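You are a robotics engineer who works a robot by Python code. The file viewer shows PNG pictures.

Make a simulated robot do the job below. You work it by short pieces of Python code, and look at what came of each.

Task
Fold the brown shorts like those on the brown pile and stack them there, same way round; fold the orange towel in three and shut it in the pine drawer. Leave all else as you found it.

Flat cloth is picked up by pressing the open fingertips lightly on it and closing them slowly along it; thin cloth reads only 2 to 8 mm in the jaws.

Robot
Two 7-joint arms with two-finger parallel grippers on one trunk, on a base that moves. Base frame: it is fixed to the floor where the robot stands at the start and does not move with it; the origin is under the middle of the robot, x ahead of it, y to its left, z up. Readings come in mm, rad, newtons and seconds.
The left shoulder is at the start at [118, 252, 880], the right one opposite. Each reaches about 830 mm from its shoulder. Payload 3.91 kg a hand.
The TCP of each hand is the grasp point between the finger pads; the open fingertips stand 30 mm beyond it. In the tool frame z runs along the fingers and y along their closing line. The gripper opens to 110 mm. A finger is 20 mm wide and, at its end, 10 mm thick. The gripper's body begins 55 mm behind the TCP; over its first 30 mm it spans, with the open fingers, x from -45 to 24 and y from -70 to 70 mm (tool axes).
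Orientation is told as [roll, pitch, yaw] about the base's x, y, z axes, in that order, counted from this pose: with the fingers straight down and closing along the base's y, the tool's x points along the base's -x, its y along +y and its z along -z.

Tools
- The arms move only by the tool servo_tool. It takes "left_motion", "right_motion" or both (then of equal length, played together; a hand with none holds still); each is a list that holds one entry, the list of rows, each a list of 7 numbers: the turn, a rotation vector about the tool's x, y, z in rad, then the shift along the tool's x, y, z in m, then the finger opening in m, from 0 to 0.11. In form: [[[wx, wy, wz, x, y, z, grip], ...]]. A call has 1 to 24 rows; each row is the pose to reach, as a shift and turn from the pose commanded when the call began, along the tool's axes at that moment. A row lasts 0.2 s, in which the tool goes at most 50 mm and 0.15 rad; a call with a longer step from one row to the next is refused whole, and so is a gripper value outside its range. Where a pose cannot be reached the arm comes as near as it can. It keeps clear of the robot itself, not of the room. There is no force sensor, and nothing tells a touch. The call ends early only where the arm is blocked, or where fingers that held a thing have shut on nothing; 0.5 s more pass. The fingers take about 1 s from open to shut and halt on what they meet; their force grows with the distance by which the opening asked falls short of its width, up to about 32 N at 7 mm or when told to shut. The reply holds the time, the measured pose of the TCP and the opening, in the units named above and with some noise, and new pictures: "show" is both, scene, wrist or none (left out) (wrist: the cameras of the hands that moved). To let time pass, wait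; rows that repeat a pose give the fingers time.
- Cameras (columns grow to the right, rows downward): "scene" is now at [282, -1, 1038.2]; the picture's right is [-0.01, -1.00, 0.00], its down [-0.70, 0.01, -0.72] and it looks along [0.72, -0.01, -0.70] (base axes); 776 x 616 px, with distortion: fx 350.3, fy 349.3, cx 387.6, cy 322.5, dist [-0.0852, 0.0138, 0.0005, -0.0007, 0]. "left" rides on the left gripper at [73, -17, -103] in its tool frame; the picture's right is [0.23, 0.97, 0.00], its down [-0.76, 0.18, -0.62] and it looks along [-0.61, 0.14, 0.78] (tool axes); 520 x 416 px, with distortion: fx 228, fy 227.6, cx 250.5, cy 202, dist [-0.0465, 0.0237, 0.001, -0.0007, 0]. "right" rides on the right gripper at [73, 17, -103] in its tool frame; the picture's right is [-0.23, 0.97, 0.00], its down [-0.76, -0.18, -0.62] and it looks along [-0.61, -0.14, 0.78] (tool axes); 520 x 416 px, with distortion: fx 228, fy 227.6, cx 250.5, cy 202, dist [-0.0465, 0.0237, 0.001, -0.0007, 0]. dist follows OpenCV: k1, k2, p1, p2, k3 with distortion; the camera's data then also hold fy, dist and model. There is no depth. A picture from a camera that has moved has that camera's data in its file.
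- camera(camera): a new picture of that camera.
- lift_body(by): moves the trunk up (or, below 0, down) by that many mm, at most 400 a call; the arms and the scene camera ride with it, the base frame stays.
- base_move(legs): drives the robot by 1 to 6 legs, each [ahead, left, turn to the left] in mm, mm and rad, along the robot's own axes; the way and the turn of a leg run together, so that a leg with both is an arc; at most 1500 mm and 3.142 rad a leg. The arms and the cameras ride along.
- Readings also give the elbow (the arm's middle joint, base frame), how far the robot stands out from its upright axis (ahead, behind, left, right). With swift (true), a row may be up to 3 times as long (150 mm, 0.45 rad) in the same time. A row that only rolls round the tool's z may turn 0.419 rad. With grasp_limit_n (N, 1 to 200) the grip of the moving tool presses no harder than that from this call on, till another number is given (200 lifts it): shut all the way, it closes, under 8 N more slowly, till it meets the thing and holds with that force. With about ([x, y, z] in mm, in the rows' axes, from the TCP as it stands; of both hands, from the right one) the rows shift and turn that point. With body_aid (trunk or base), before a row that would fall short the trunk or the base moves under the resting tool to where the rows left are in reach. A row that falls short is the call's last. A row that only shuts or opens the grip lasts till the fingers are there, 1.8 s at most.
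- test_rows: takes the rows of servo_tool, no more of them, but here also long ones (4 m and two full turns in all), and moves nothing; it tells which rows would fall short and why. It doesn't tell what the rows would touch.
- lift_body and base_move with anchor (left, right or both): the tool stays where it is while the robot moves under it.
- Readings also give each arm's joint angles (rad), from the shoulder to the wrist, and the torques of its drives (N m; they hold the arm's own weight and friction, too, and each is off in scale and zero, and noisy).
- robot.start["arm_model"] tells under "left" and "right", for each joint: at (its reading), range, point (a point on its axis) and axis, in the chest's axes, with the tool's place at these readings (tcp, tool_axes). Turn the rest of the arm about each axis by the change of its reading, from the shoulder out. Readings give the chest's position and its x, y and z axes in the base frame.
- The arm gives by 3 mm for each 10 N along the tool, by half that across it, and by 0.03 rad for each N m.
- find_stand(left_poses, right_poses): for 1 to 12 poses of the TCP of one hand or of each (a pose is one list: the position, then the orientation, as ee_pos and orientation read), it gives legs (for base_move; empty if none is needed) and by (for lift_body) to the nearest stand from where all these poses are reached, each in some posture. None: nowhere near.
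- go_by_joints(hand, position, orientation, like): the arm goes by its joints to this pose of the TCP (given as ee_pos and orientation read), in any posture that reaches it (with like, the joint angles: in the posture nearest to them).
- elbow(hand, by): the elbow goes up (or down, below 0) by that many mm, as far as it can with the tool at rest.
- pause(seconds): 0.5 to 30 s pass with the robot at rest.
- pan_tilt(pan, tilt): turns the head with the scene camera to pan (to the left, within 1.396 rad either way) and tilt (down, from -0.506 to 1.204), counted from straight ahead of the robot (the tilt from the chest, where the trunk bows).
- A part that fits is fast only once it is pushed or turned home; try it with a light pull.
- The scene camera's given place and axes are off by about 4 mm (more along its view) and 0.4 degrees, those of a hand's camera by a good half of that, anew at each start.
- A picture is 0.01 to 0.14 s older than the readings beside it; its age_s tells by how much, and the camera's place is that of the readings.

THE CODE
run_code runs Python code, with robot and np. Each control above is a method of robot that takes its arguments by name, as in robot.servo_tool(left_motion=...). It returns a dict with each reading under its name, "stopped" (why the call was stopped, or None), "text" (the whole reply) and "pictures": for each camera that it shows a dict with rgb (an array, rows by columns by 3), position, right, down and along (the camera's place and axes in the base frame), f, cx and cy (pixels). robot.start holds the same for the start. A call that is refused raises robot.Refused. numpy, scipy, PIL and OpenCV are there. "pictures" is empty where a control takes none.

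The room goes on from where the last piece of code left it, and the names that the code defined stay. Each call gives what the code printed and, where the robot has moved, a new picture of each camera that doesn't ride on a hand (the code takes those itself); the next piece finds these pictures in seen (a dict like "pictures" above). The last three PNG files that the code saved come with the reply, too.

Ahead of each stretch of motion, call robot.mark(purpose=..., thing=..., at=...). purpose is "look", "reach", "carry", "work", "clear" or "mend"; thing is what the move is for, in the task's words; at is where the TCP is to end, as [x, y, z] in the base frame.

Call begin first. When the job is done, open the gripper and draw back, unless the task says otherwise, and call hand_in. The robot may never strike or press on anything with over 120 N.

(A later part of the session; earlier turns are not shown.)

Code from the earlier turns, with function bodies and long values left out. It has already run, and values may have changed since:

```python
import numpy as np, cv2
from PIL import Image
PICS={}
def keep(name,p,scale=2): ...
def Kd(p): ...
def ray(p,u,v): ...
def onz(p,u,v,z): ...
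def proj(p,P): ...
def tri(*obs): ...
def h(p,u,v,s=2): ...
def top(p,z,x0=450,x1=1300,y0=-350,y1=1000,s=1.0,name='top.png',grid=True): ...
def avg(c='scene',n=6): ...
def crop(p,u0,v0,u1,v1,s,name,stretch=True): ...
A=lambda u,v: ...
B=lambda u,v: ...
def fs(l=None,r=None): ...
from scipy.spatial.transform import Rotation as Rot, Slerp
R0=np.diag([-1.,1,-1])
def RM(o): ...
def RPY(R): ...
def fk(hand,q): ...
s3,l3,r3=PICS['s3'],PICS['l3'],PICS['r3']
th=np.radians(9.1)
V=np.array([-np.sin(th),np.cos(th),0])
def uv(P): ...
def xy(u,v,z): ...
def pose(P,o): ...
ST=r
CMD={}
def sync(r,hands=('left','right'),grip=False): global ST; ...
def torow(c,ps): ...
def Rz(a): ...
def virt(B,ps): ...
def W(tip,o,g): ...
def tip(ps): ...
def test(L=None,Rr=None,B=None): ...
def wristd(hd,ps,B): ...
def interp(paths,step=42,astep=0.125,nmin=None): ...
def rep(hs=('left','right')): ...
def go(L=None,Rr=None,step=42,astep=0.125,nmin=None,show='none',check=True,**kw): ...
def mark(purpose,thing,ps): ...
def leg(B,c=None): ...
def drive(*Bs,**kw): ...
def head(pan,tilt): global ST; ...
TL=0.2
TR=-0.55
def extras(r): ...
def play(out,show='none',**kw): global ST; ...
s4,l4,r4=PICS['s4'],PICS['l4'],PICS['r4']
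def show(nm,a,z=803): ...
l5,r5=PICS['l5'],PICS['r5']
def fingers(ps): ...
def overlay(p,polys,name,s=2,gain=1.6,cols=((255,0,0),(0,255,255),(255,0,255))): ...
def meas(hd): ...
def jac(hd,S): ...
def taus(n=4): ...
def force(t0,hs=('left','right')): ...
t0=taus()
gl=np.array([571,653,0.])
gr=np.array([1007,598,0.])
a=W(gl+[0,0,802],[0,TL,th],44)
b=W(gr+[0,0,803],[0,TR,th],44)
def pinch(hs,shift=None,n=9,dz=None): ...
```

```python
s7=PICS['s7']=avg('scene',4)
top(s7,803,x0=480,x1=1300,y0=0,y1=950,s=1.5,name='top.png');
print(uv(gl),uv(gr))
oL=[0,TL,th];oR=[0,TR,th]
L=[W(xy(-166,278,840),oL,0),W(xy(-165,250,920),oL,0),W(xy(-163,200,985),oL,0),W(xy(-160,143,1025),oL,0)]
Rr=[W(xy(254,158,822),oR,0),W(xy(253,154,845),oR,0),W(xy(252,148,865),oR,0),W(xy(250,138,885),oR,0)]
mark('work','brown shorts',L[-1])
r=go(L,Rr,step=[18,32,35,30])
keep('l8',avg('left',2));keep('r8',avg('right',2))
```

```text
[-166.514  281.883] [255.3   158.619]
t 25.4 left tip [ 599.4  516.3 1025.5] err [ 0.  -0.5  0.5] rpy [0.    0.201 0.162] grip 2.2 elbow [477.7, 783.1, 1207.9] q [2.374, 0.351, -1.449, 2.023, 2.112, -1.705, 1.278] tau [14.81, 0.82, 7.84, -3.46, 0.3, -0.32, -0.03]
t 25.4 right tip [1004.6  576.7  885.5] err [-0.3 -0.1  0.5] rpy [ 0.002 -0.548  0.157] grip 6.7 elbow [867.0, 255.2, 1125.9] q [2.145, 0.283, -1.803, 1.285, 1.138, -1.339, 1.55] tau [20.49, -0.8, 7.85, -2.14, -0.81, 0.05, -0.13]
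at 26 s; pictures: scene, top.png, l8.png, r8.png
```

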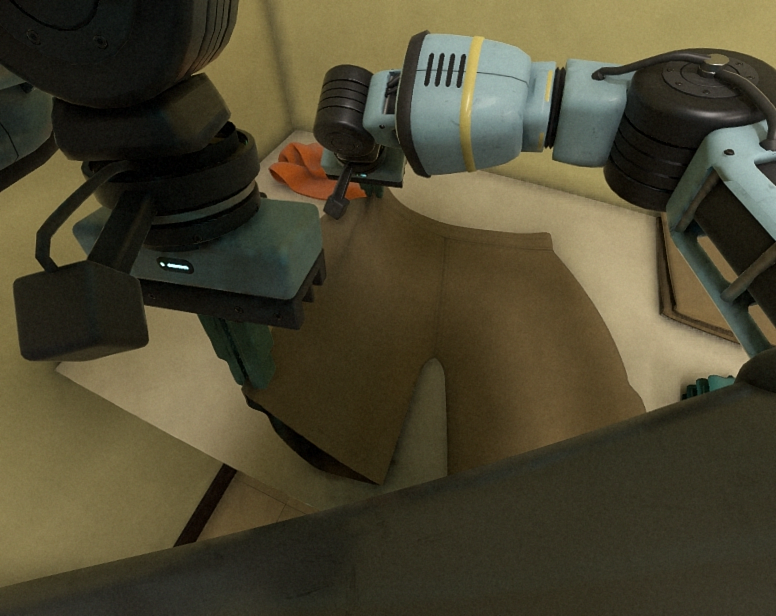

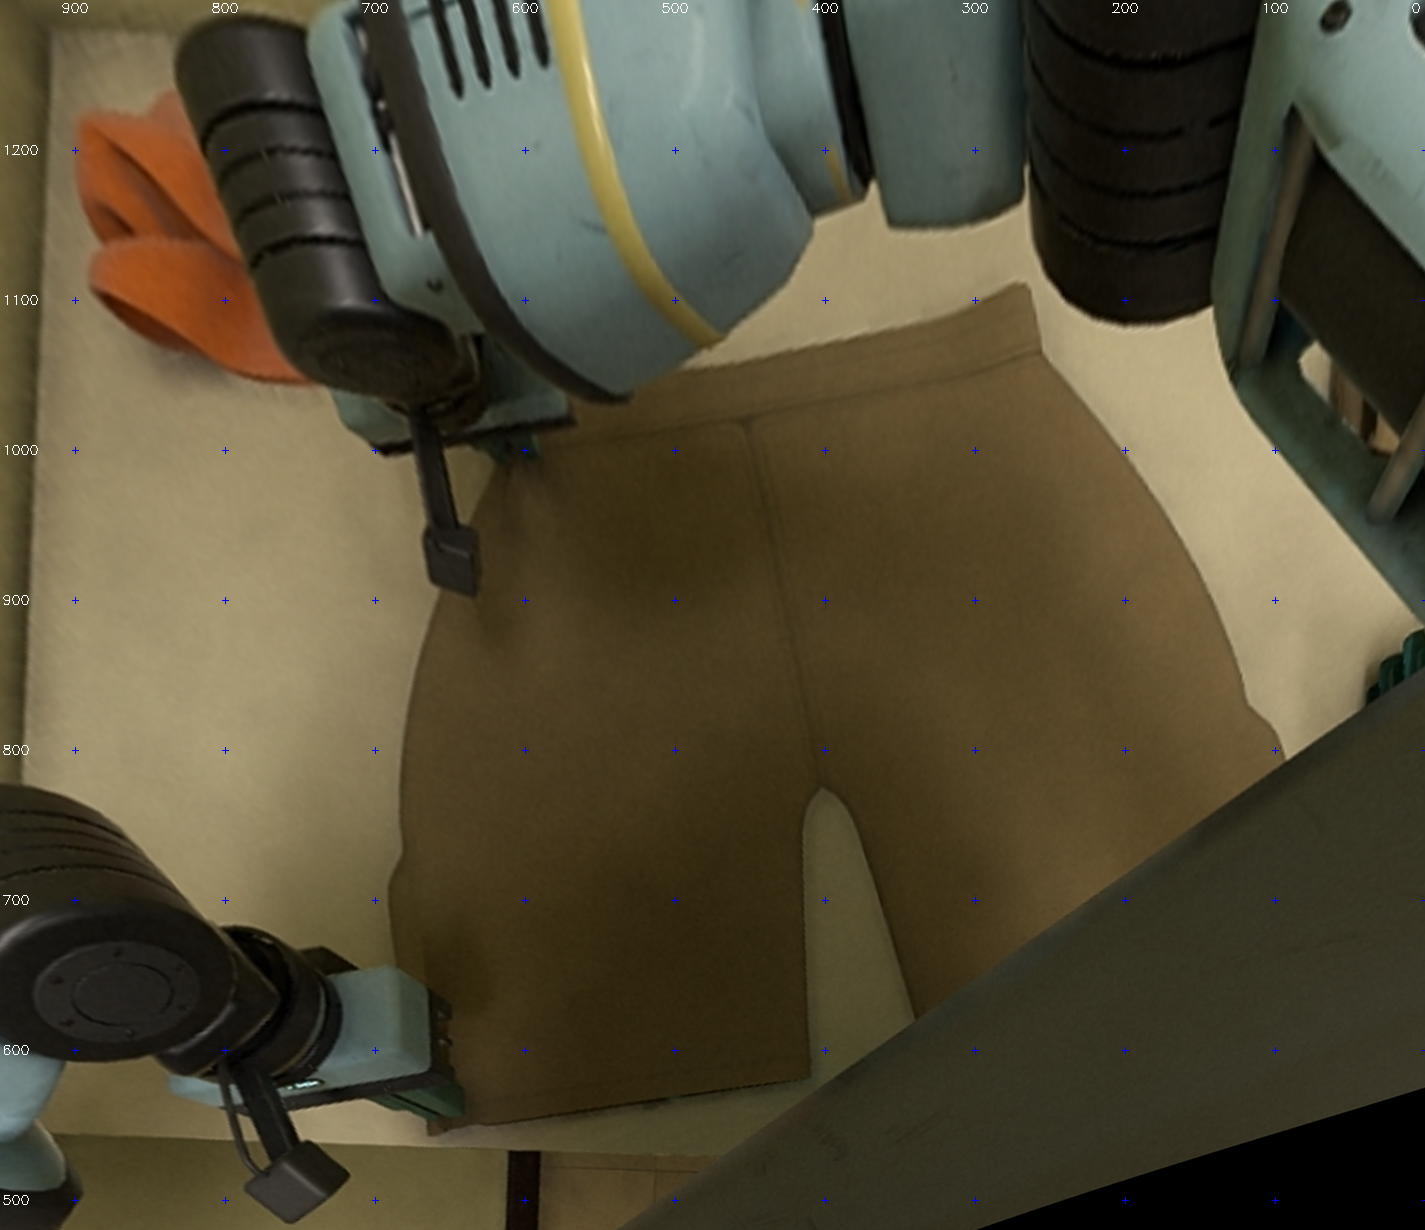

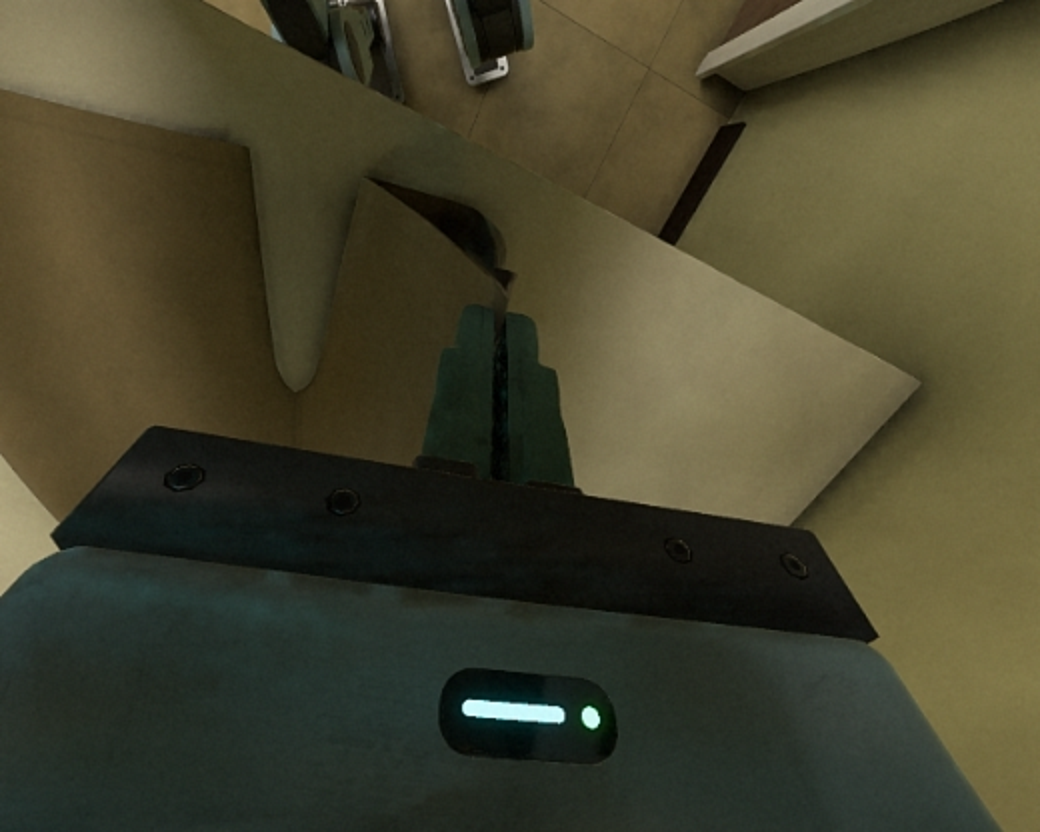

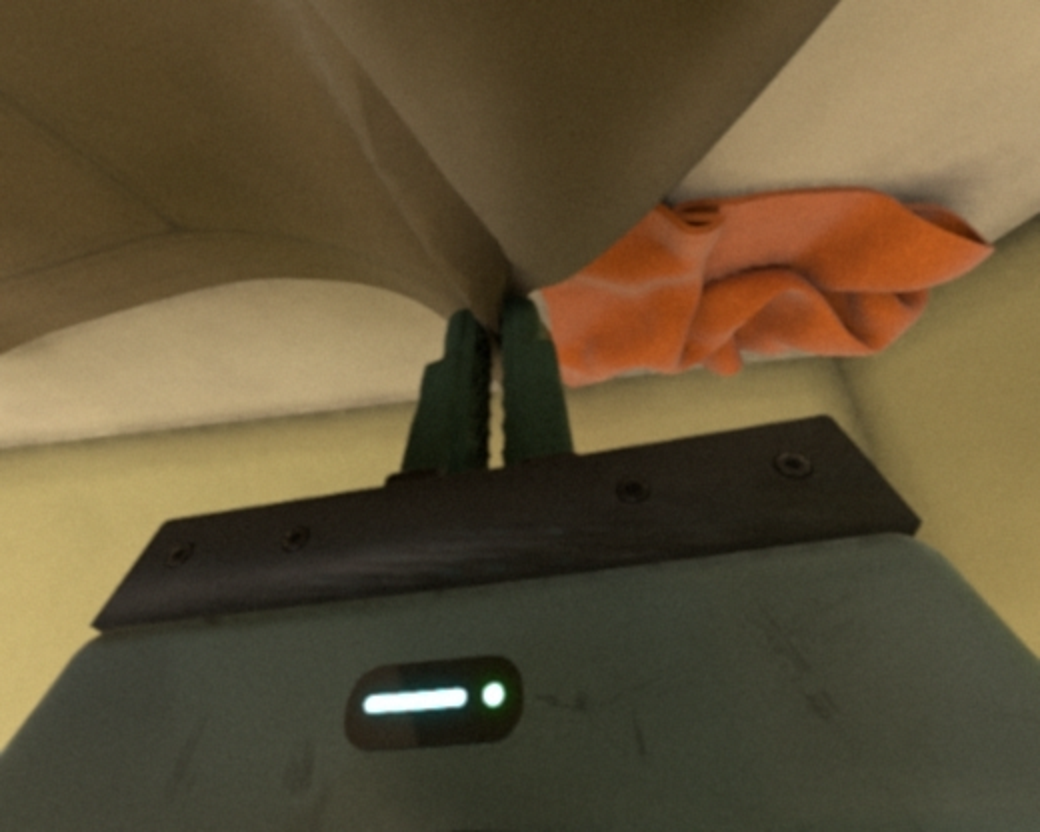

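```python
c=ST['robot x, y, heading']
B1=(c[0]-235*V[0],c[1]-235*V[1],c[2])
mark('work','brown shorts',CMD['left'][0]-235*V)
r=drive(B1)
keep('s9',avg('scene',2));keep('l9',avg('left',2));keep('r9',avg('right',2))
print(uv(tip(CMD['left'])),uv(tip(CMD['right'])))
```

```text
base [397.4, 56.7, 0.603] dt 7.2 None [] chest [437.8, 88.3, 1120.2] out [710.0, 300.0, 400.0, 390.0]
t 32.6 left tip [ 634.   286.  1024.8] err [0. 0. 0.] rpy [0.    0.201 0.16 ] grip 2.2 elbow [511.8, 552.1, 1208.1] q [2.372, 0.353, -1.45, 2.023, 2.11, -1.705, 1.278] tau [15.29, 0.23, 7.14, -3.25, 0.45, -0.35, 0.01]
t 32.6 right tip [1039.3  345.5  885.1] err [0. 0. 0.] rpy [ 0.002 -0.548  0.157] grip 6.7 elbow [901.1, 24.2, 1126.0] q [2.145, 0.281, -1.805, 1.283, 1.138, -1.337, 1.55] tau [20.78, 0.11, 7.59, -2.03, -0.74, -0.06, -0.13]
[-162.356  -90.414] [247.287 -95.813]
at 33 s; pictures: scene, s9.png, l9.png, r9.png
```

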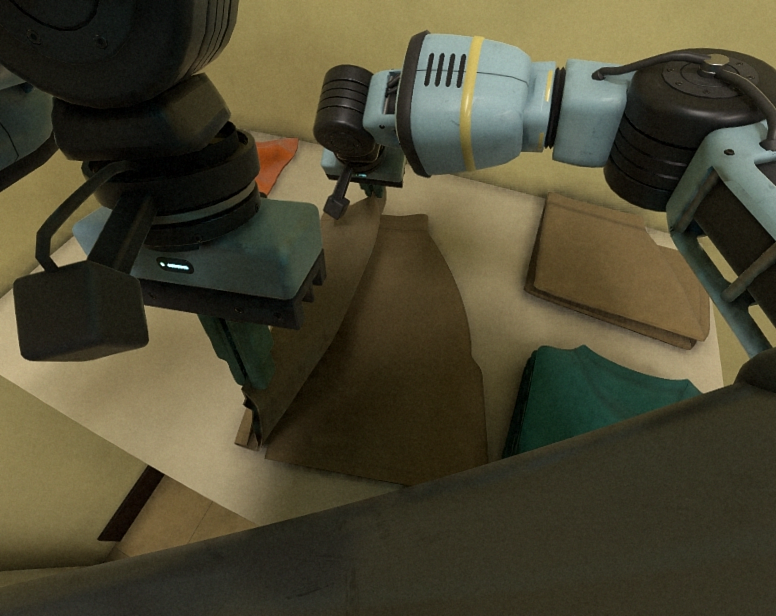

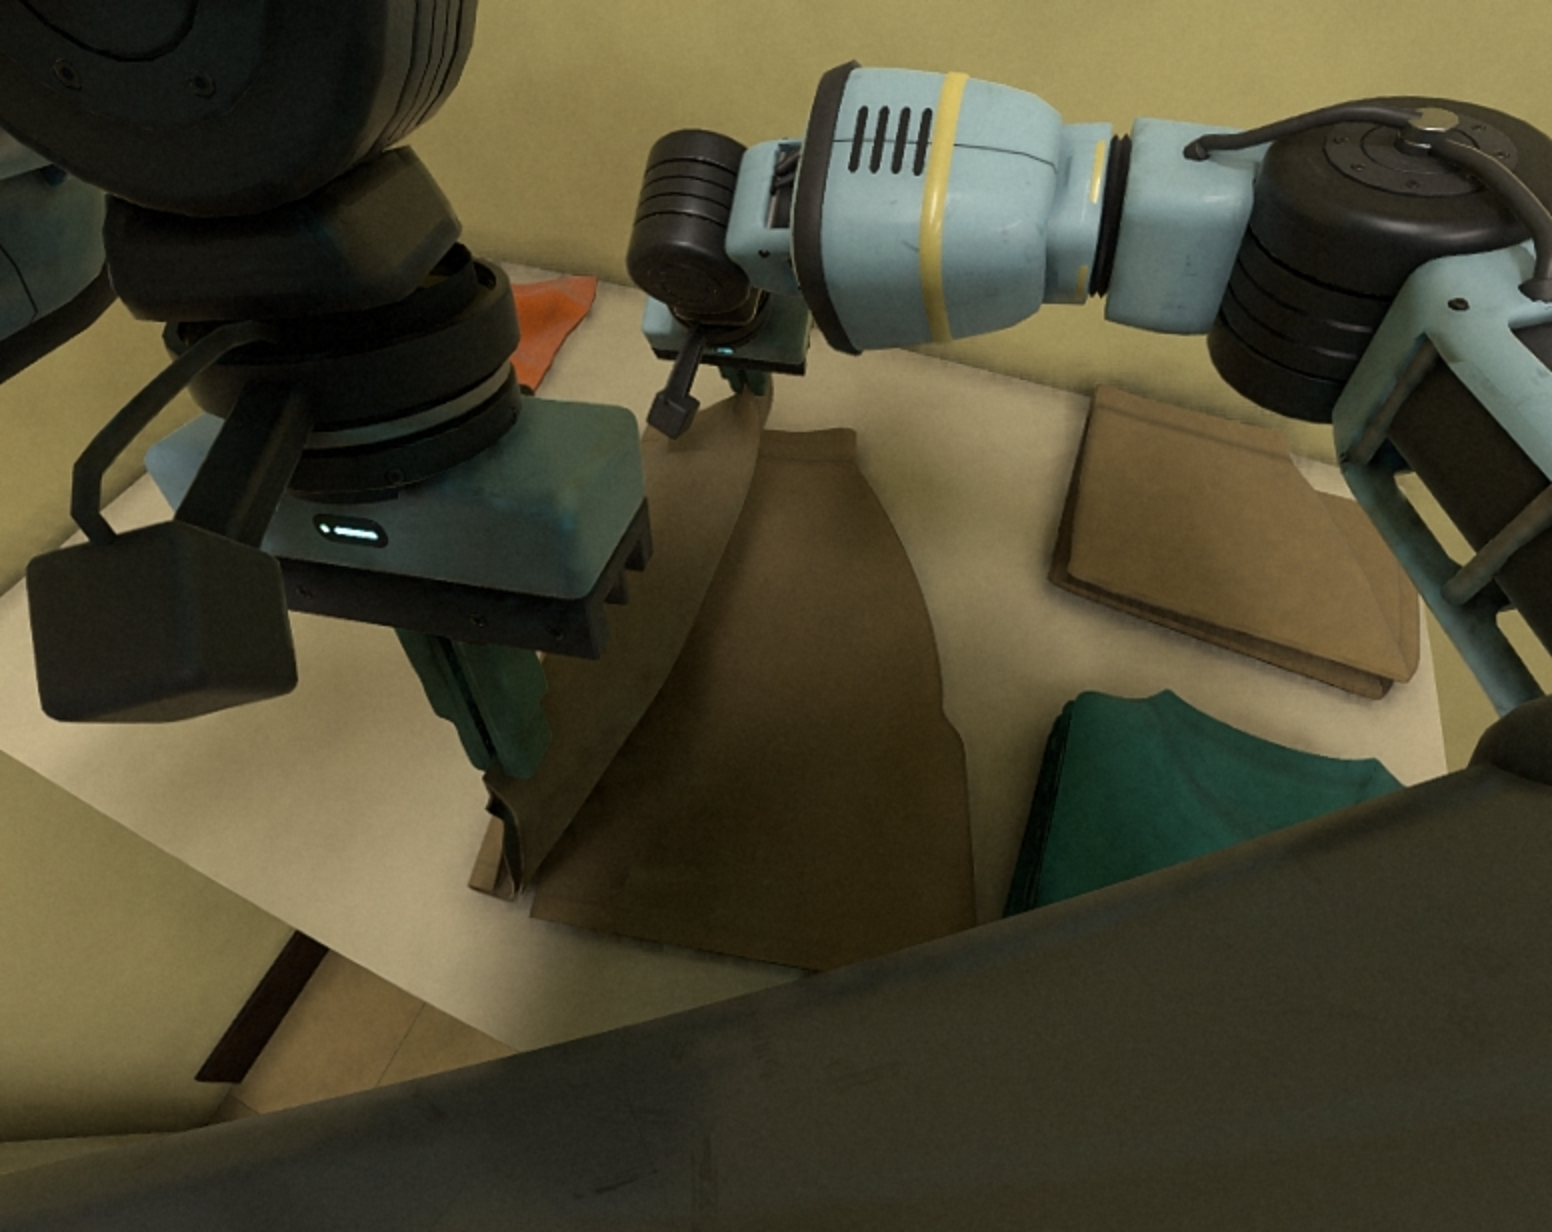

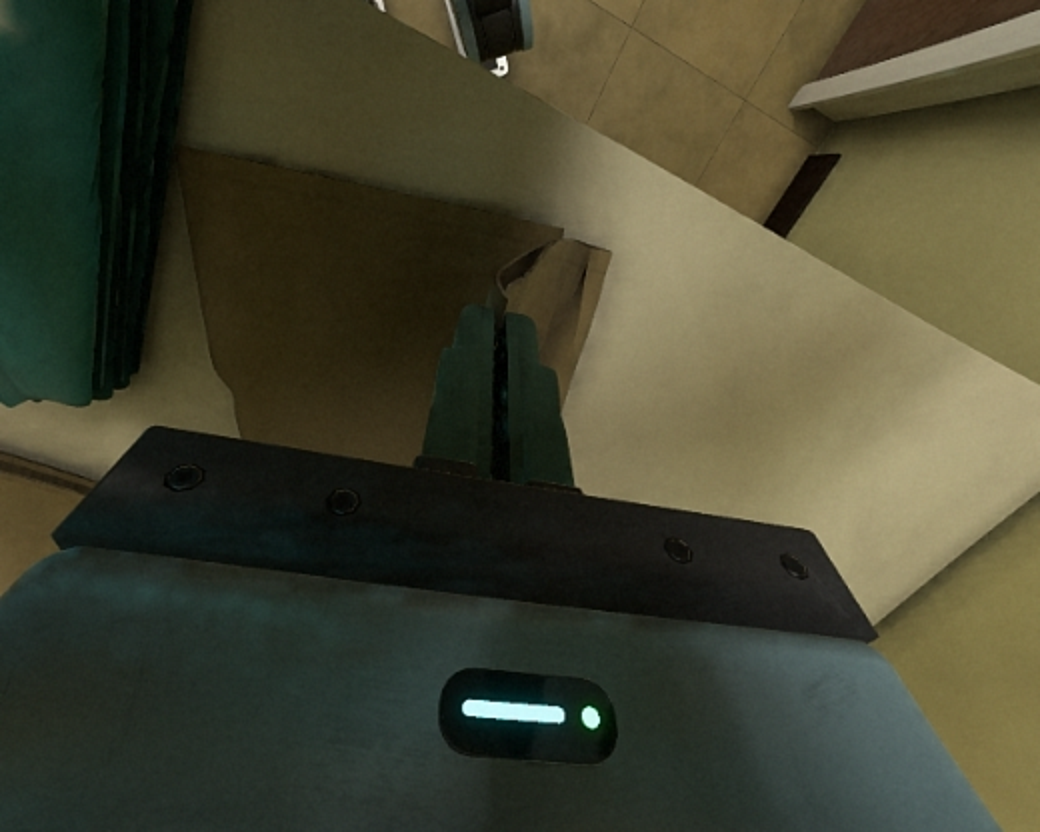

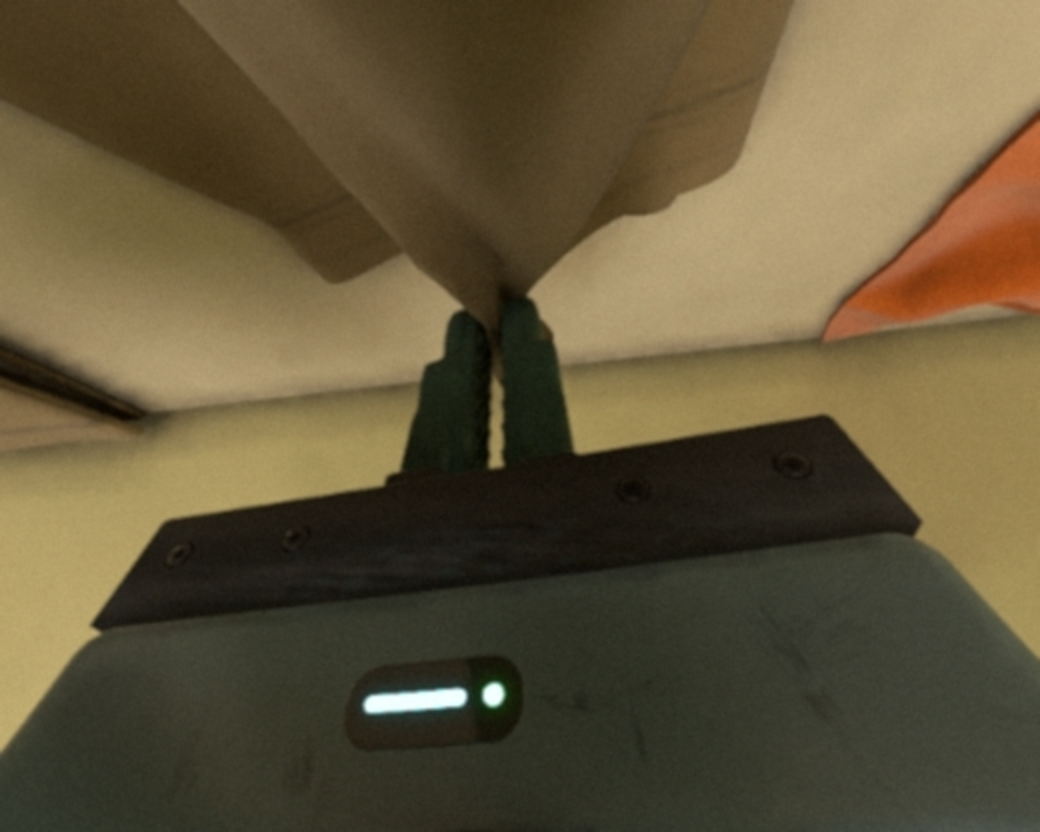

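```python
s9,l9,r9=PICS['s9'],PICS['l9'],PICS['r9']
for nm,a in [('hem outer',h(l9,177,146)),('hem inner',h(l9,564,229)),('upper hem inner',h(l9,611,251)),('notch',h(l9,232,392))]: print(nm,onz(*a,803).round(1),uv(onz(*a,803)))
for nm,a,z in [('waistR',h(r9,332,283),812),('waistR seam',h(r9,282,228),803),('fold end',h(r9,735,165),812),('fold seam',h(r9,762,78),812)]: print(nm,onz(*a,z).round(1),uv(onz(*a,z)))
for nm,a in [('waistR seam',h(s9,856,463)),('hem inner',h(s9,531,917)),('notch',h(s9,962,740))]: print('scene',nm,onz(*a,803).round(1),uv(onz(*a,803)))
print('teal',onz(*h(l9,100,200),850),onz(*h(l9,175,200),805))
```

```text
hem outer [653.5  62.  803. ] [-178.518 -314.731]
hem inner [604.  336.9 803. ] [-183.901  -35.51 ]
upper hem inner [604.9 378.5 803. ] [-176.486    5.46 ]
notch [834.  122.1 803. ] [   9.234 -283.903]
waistR [1096.1  265.1  812. ] [ 290.633 -184.154]
waistR seam [1064.4  254.4  803. ] [ 257.639 -189.778]
fold end [1051.   452.6  812. ] [275.777   8.077]
fold seam [1014.2  445.7  812. ] [238.36    7.059]
scene waistR seam [1062.9  257.8  803. ] [ 256.668 -186.187]
scene hem inner [592.8 332.7 803. ] [-195.62   -37.836]
scene notch [812.  101.7 803. ] [ -15.791 -300.623]
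teal [694.395  46.092 850.   ] [689.419  64.551 805.   ]
at 33 s; pictures: none, as the robot has not moved
```

```python
def RO(roll,pitch,yaw):
    "pitch first, then roll about the yawed x axis"
    return Rz(yaw)@Rot.from_euler('x',roll).as_matrix()@Rot.from_euler('y',pitch).as_matrix()@R0
L=[W(xy(-160,-170,985),RO(0.1,TL,th),0),W(xy(-158,-235,910),RO(0.2,TL,th),0),W(xy(-157,-262,850),RO(0.27,TL,th),0),W(xy(-157,-266,822),RO(0.3,TL,th),0)]
Rr=[W(xy(250,-115,875),RO(0.15,TR,th),0),W(xy(254,-133,855),RO(0.35,TR,th),0),W(xy(256,-142,836),RO(0.5,TR,th),0),W(xy(257,-146,822),RO(0.55,TR,th),0)]
mark('work','brown shorts',L[-1])
r=go(L,Rr,step=[30,32,26,16])
keep('s10',avg('scene',2));keep('l10',avg('left',2));keep('r10',avg('right',2))
```

```text
NOT MOVED: left hand would fall short: row 8, 9, 10, 11 (row 8: the arm would meet the robot's body; short by 16.0 mm and 0.017 rad; no clear posture reaches the last pose from here; it does with the base -71.0 mm ahead and -71.0 to the left; it does with the tool turned by [-0.244, -0.052, 0.052] rad about the base axes; with body_aid the robot looks for a place from which the rows are in reach)
at 33 s; pictures: scene, s10.png, l10.png, r10.png
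```

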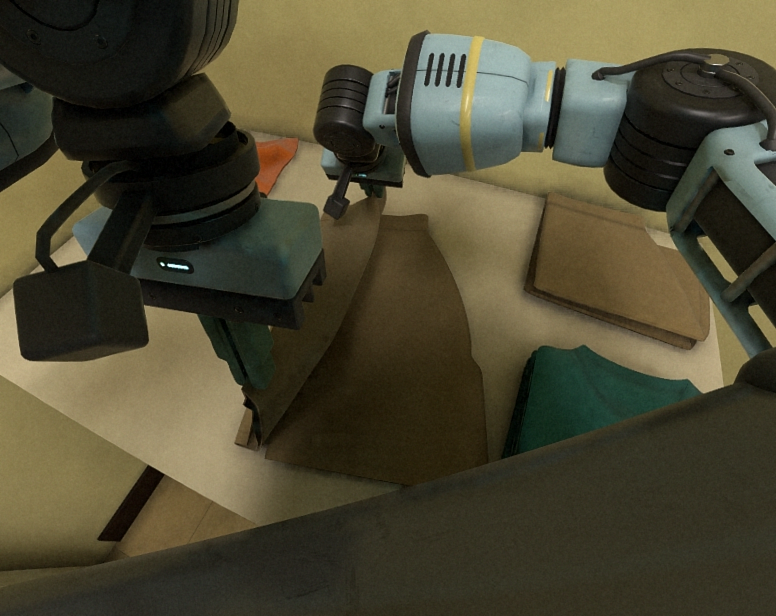

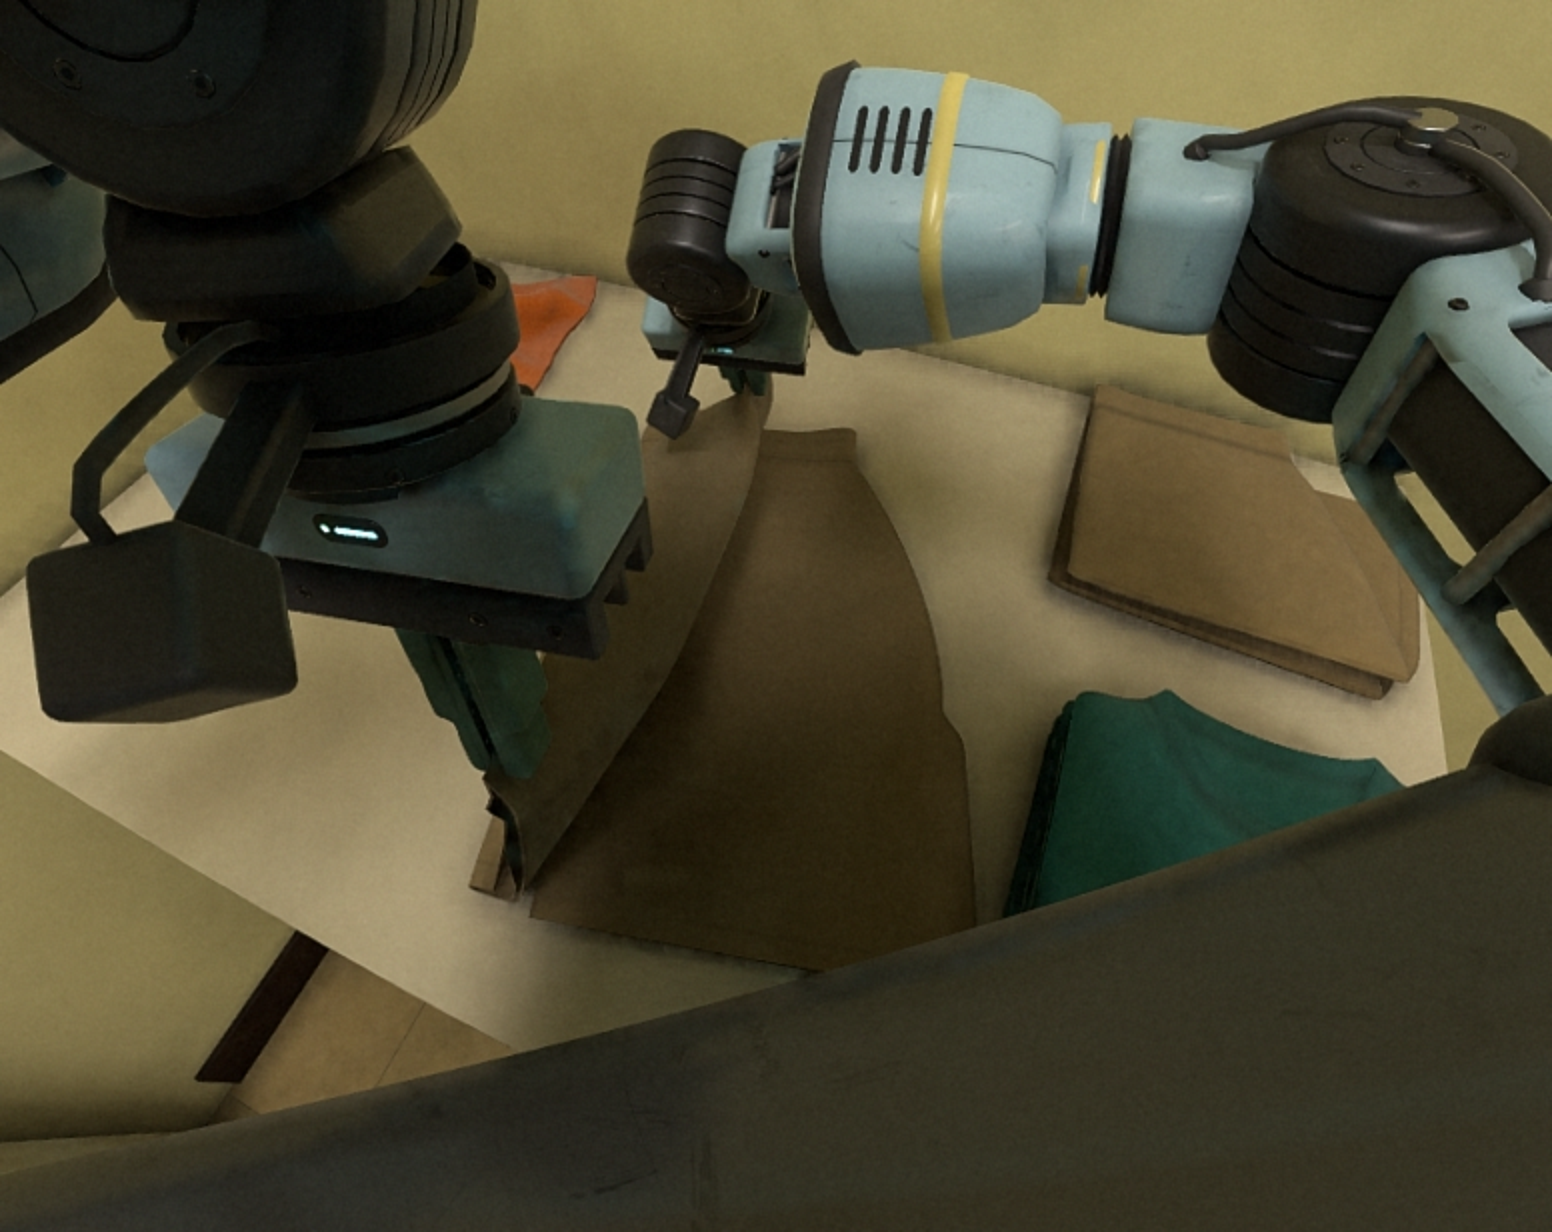

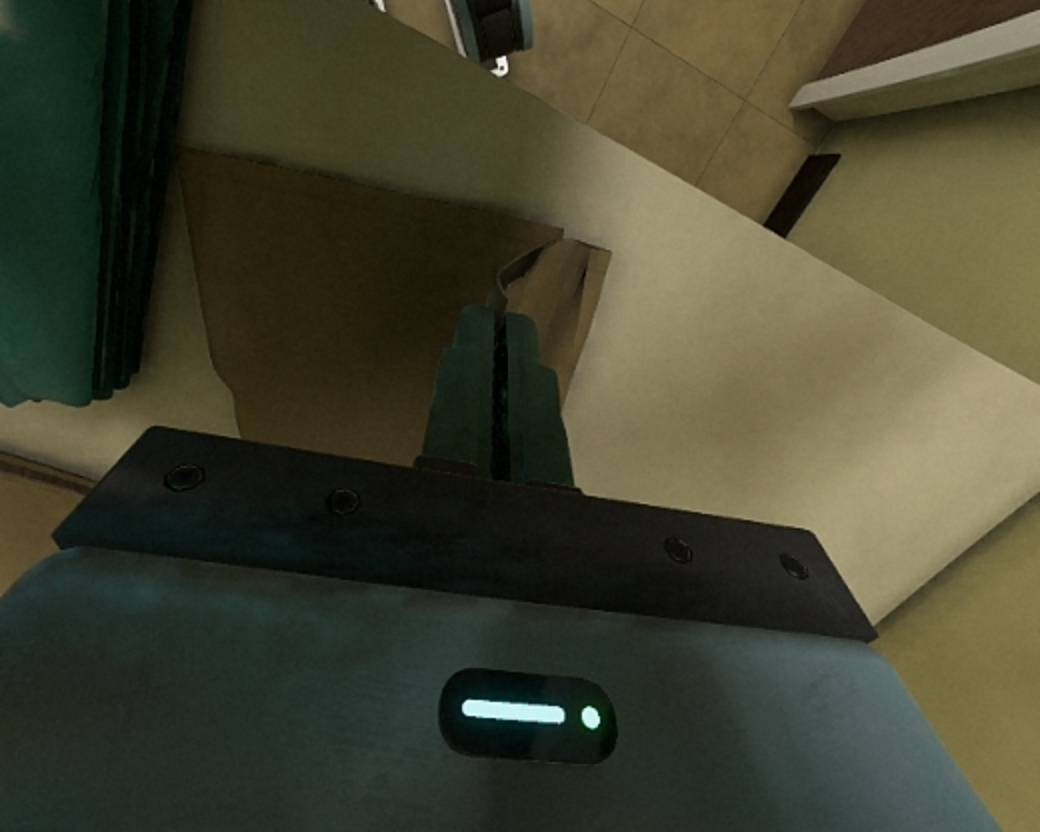

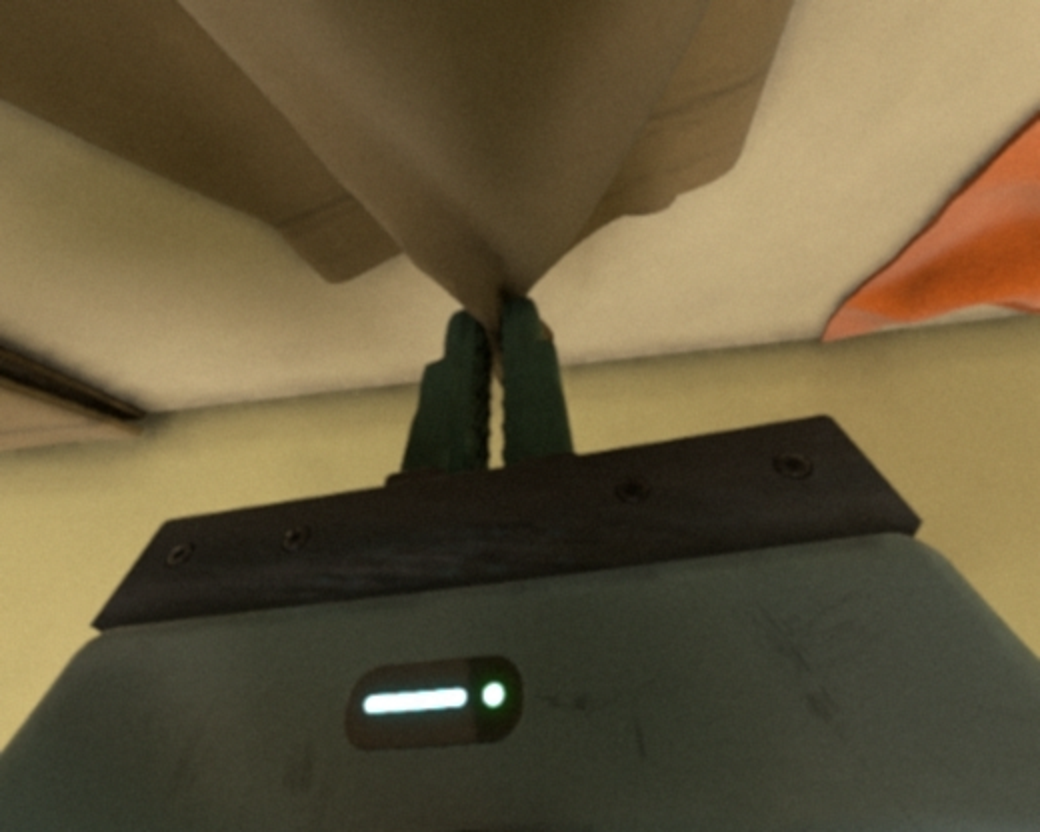

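```python
def dry(L=None,Rr=None,step=42):
    out=interp({hd:x for hd,x in(('left',L),('right',Rr)) if x},step)
    N=len(next(iter(out.values())));idx=sorted(set(np.linspace(0,N-1,min(N,24)).round().astype(int)))
    return N,test(*[[out[hd][i] for i in idx] if hd in out else None for hd in('left','right')])[:230]
for ro,pi in [(0,0.2),(0,0.4),(0.15,0.4),(0.3,0.45),(0.3,0.6),(0,0),(0.15,0.2)]:
    L=[W(xy(-160,-170,985),RO(ro*.33,(2*TL+pi)/3,th),0),W(xy(-158,-235,910),RO(ro*.66,(TL+2*pi)/3,th),0),W(xy(-157,-262,850),RO(ro*.9,pi,th),0),W(xy(-157,-266,822),RO(ro,pi,th),0),W(xy(-157,-300,830),RO(ro,pi,th),0)]
    print(ro,pi,dry(L,Rr+[Rr[-1]]))
```

```text
0 0.2 (8, 'every row is in reach')
0 0.4 (8, 'every row is in reach')
0.15 0.4 (8, "left hand would fall short: row 8 (row 8: the arm would meet the robot's body; short by 36.0 mm and 0.0 rad; no clear posture reaches the last pose from here; it does with the base -71.0 mm ahead and -71.0 to the left; it does wit")
0.3 0.45 (8, "left hand would fall short: row 6, 7, 8 (row 6: the arm would meet the robot's body; short by 28.0 mm and 0.052 rad; no clear posture reaches the last pose from here; it does with the base -71.0 mm ahead and -71.0 to the left; it ")
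0.3 0.6 (8, "left hand would fall short: row 6, 7, 8 (row 6: the arm would meet the robot's body; short by 30.0 mm and 0.07 rad; no clear posture reaches the last pose from here; it does with the base -71.0 mm ahead and -71.0 to the left; it d")
0 0 (8, 'every row is in reach')
0.15 0.2 (8, "left hand would fall short: row 8 (row 8: the arm would meet the robot's body; short by 34.0 mm and 0.0 rad; no clear posture reaches the last pose from here; it does with the base -71.0 mm ahead and -71.0 to the left; it does wit")
at 33 s; pictures: scene
```

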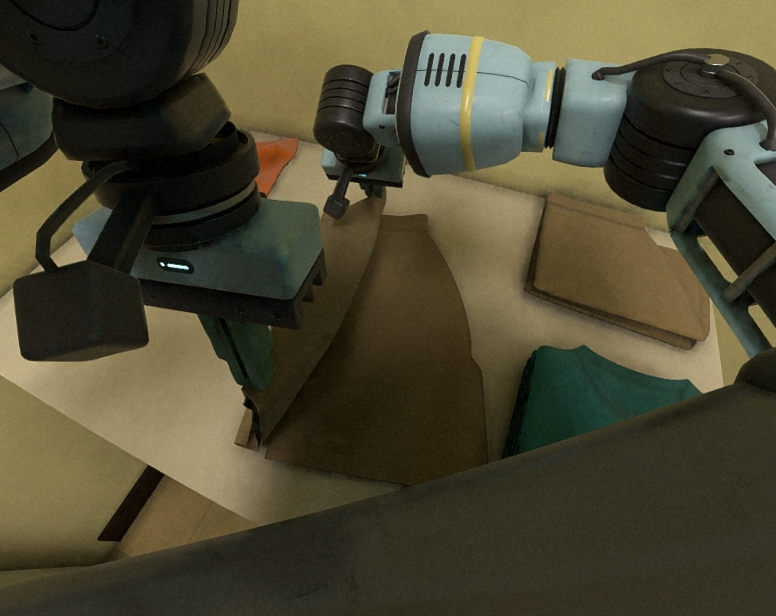

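```python
oL=RO(0,0.2,th)
L=[W(xy(-160,-170,985),oL,0),W(xy(-158,-235,910),oL,0),W(xy(-157,-262,850),oL,0),W(xy(-157,-266,822),oL,0)]
mark('work','brown shorts',L[-1])
r=go(L,Rr,step=[30,32,26,16])
keep('s10',avg('scene',2));keep('l10',avg('left',2));keep('r10',avg('right',2))
```

```text
t 35.7 left tip [667.1 113.3 822.3] err [-0.  -0.2  0.3] rpy [-0.002  0.199  0.159] grip 2.2 elbow [626.0, 408.1, 1112.0] q [2.101, -0.206, -1.806, 1.787, 1.749, -1.337, 1.499] tau [13.11, 0.04, 7.51, -0.41, 0.17, -0.12, -0.02]
t 35.7 right tip [1055.7  297.3  822.8] err [-1.2 -0.1  0.8] rpy [ 0.621 -0.466 -0.15 ] grip 6.7 elbow [925.0, -113.9, 1062.0] q [1.916, 0.7, -1.728, 1.63, 0.77, -0.812, 1.901] tau [17.51, 0.21, 8.81, -0.61, -0.7, 0.39, -0.11]
at 36 s; pictures: scene, s10.png, l10.png, r10.png
```

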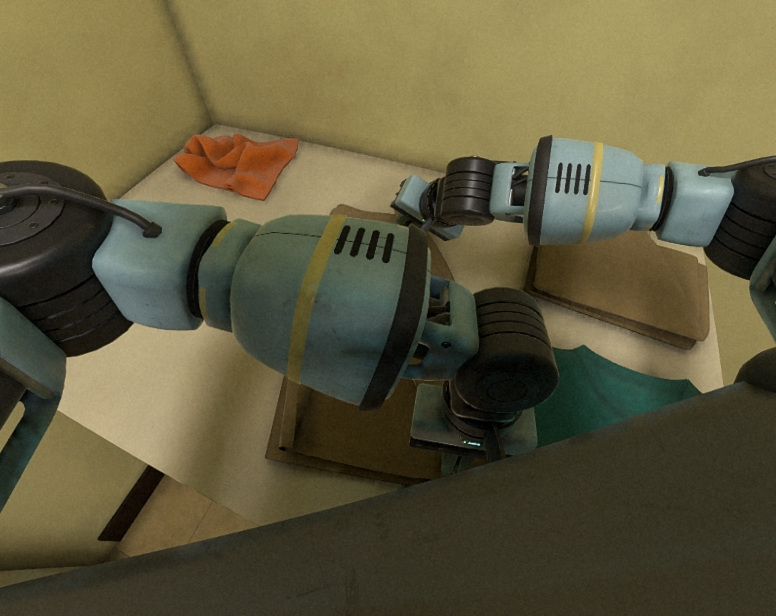

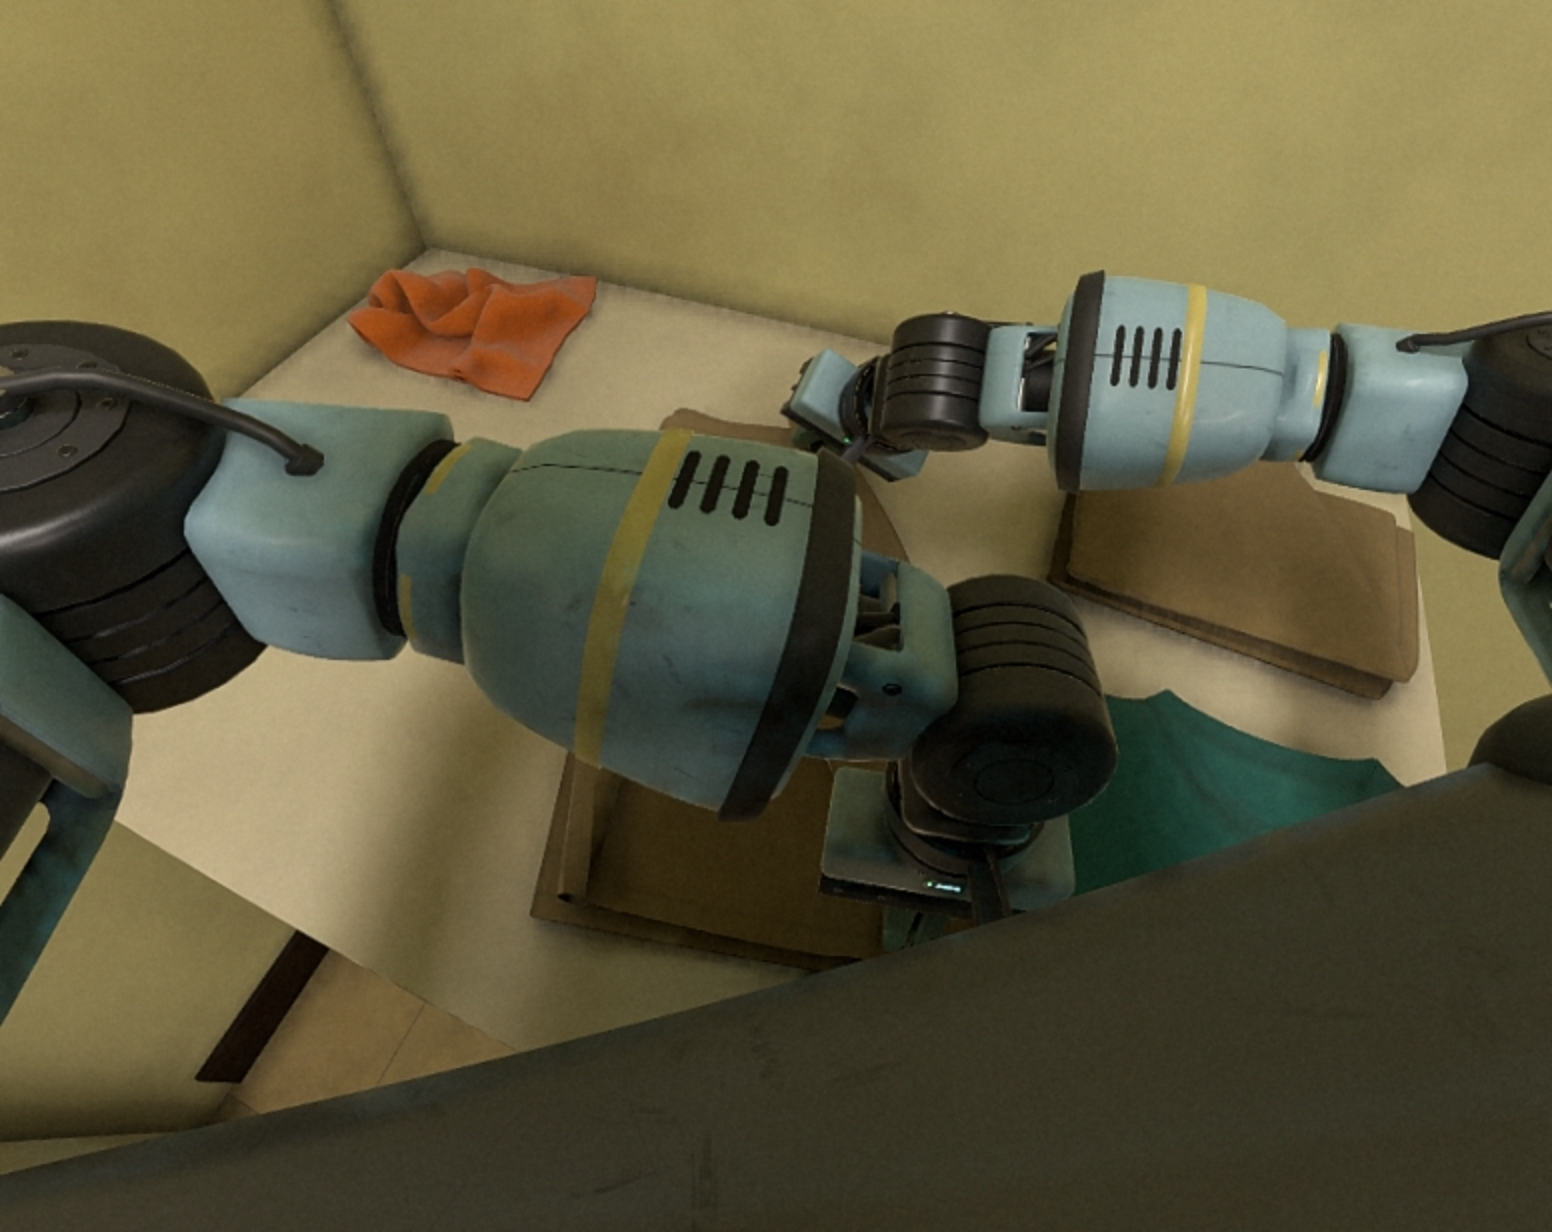

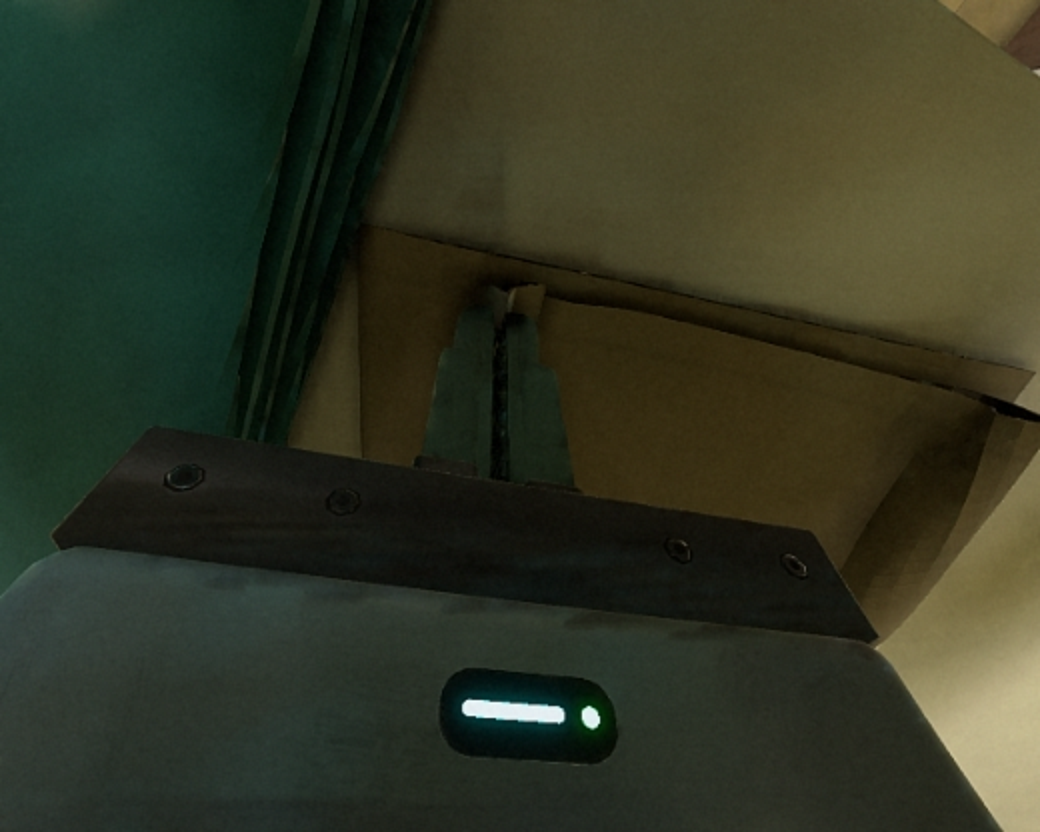

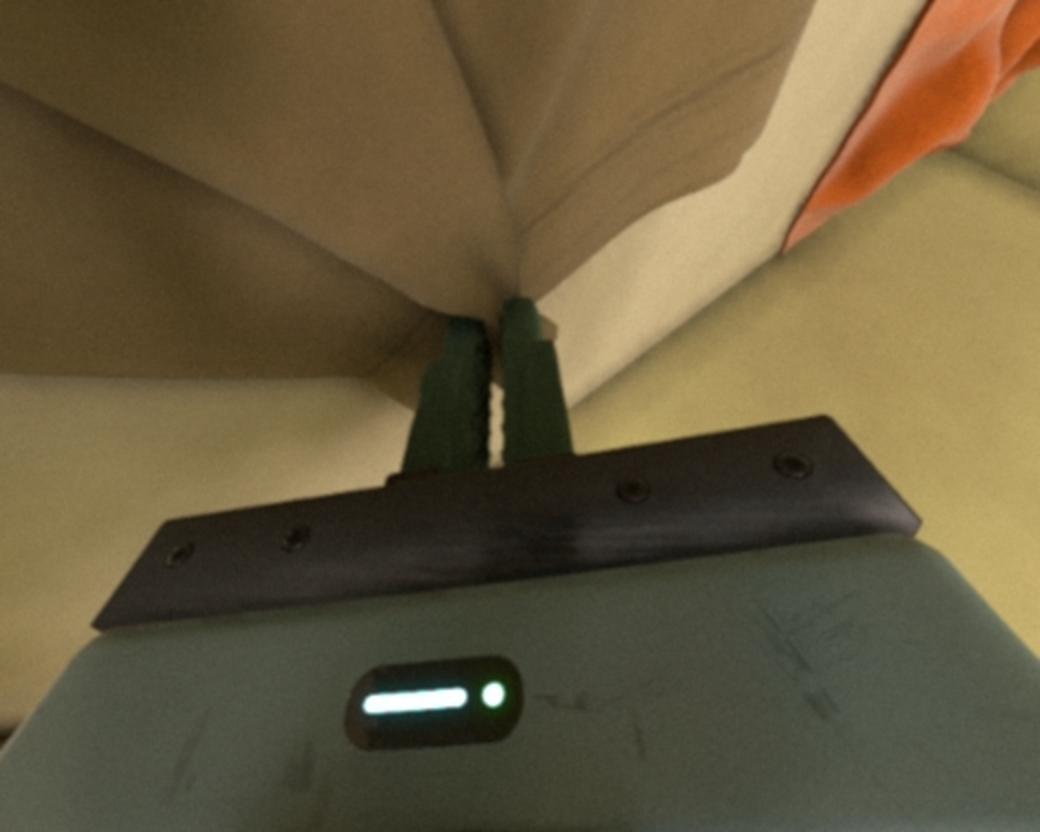

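```python
oR=RO(0.55,TR,th)
L=[W(xy(-165,-268,822),oL,0),W(xy(-165,-272,823),oL,16),W(xy(-165,-281,826),oL,34),W(xy(-165,-290,865),oL,36),W(xy(-160,-270,925),oL,40)]
Rr=[W(xy(256,-148,822),oR,0),W(xy(256,-152,823),oR,18),W(xy(256,-166,826),oR,36),W(xy(254,-195,850),oR,40),W(xy(245,-205,915),RO(0.35,TR,th),44)]
mark('clear','brown shorts',L[-1])
r=go(L,Rr,step=[5,2.5,7,20,32])
keep('s11',avg('scene',2));keep('l11',avg('left',2));keep('r11',avg('right',2))
```

```text
t 38.3 left tip [664.2 109.4 925.4] err [-0.6  0.5  0.4] rpy [-0.004  0.197  0.161] grip 40.0 elbow [621.0, 413.1, 1156.0] q [2.22, -0.18, -1.573, 1.815, 1.897, -1.511, 1.536] tau [14.25, 0.9, 7.53, -2.5, 0.22, -0.33, -0.07]
t 38.3 right tip [1053.9  237.2  914.8] err [-0.4 -0.2 -0.2] rpy [ 0.407 -0.513 -0.047] grip 43.7 elbow [926.1, -151.1, 1126.9] q [2.162, 0.817, -1.742, 1.808, 1.037, -1.094, 1.7] tau [16.18, -1.38, 8.77, -1.33, -0.64, 0.33, -0.06]
at 38 s; pictures: scene, s11.png, l11.png, r11.png
```

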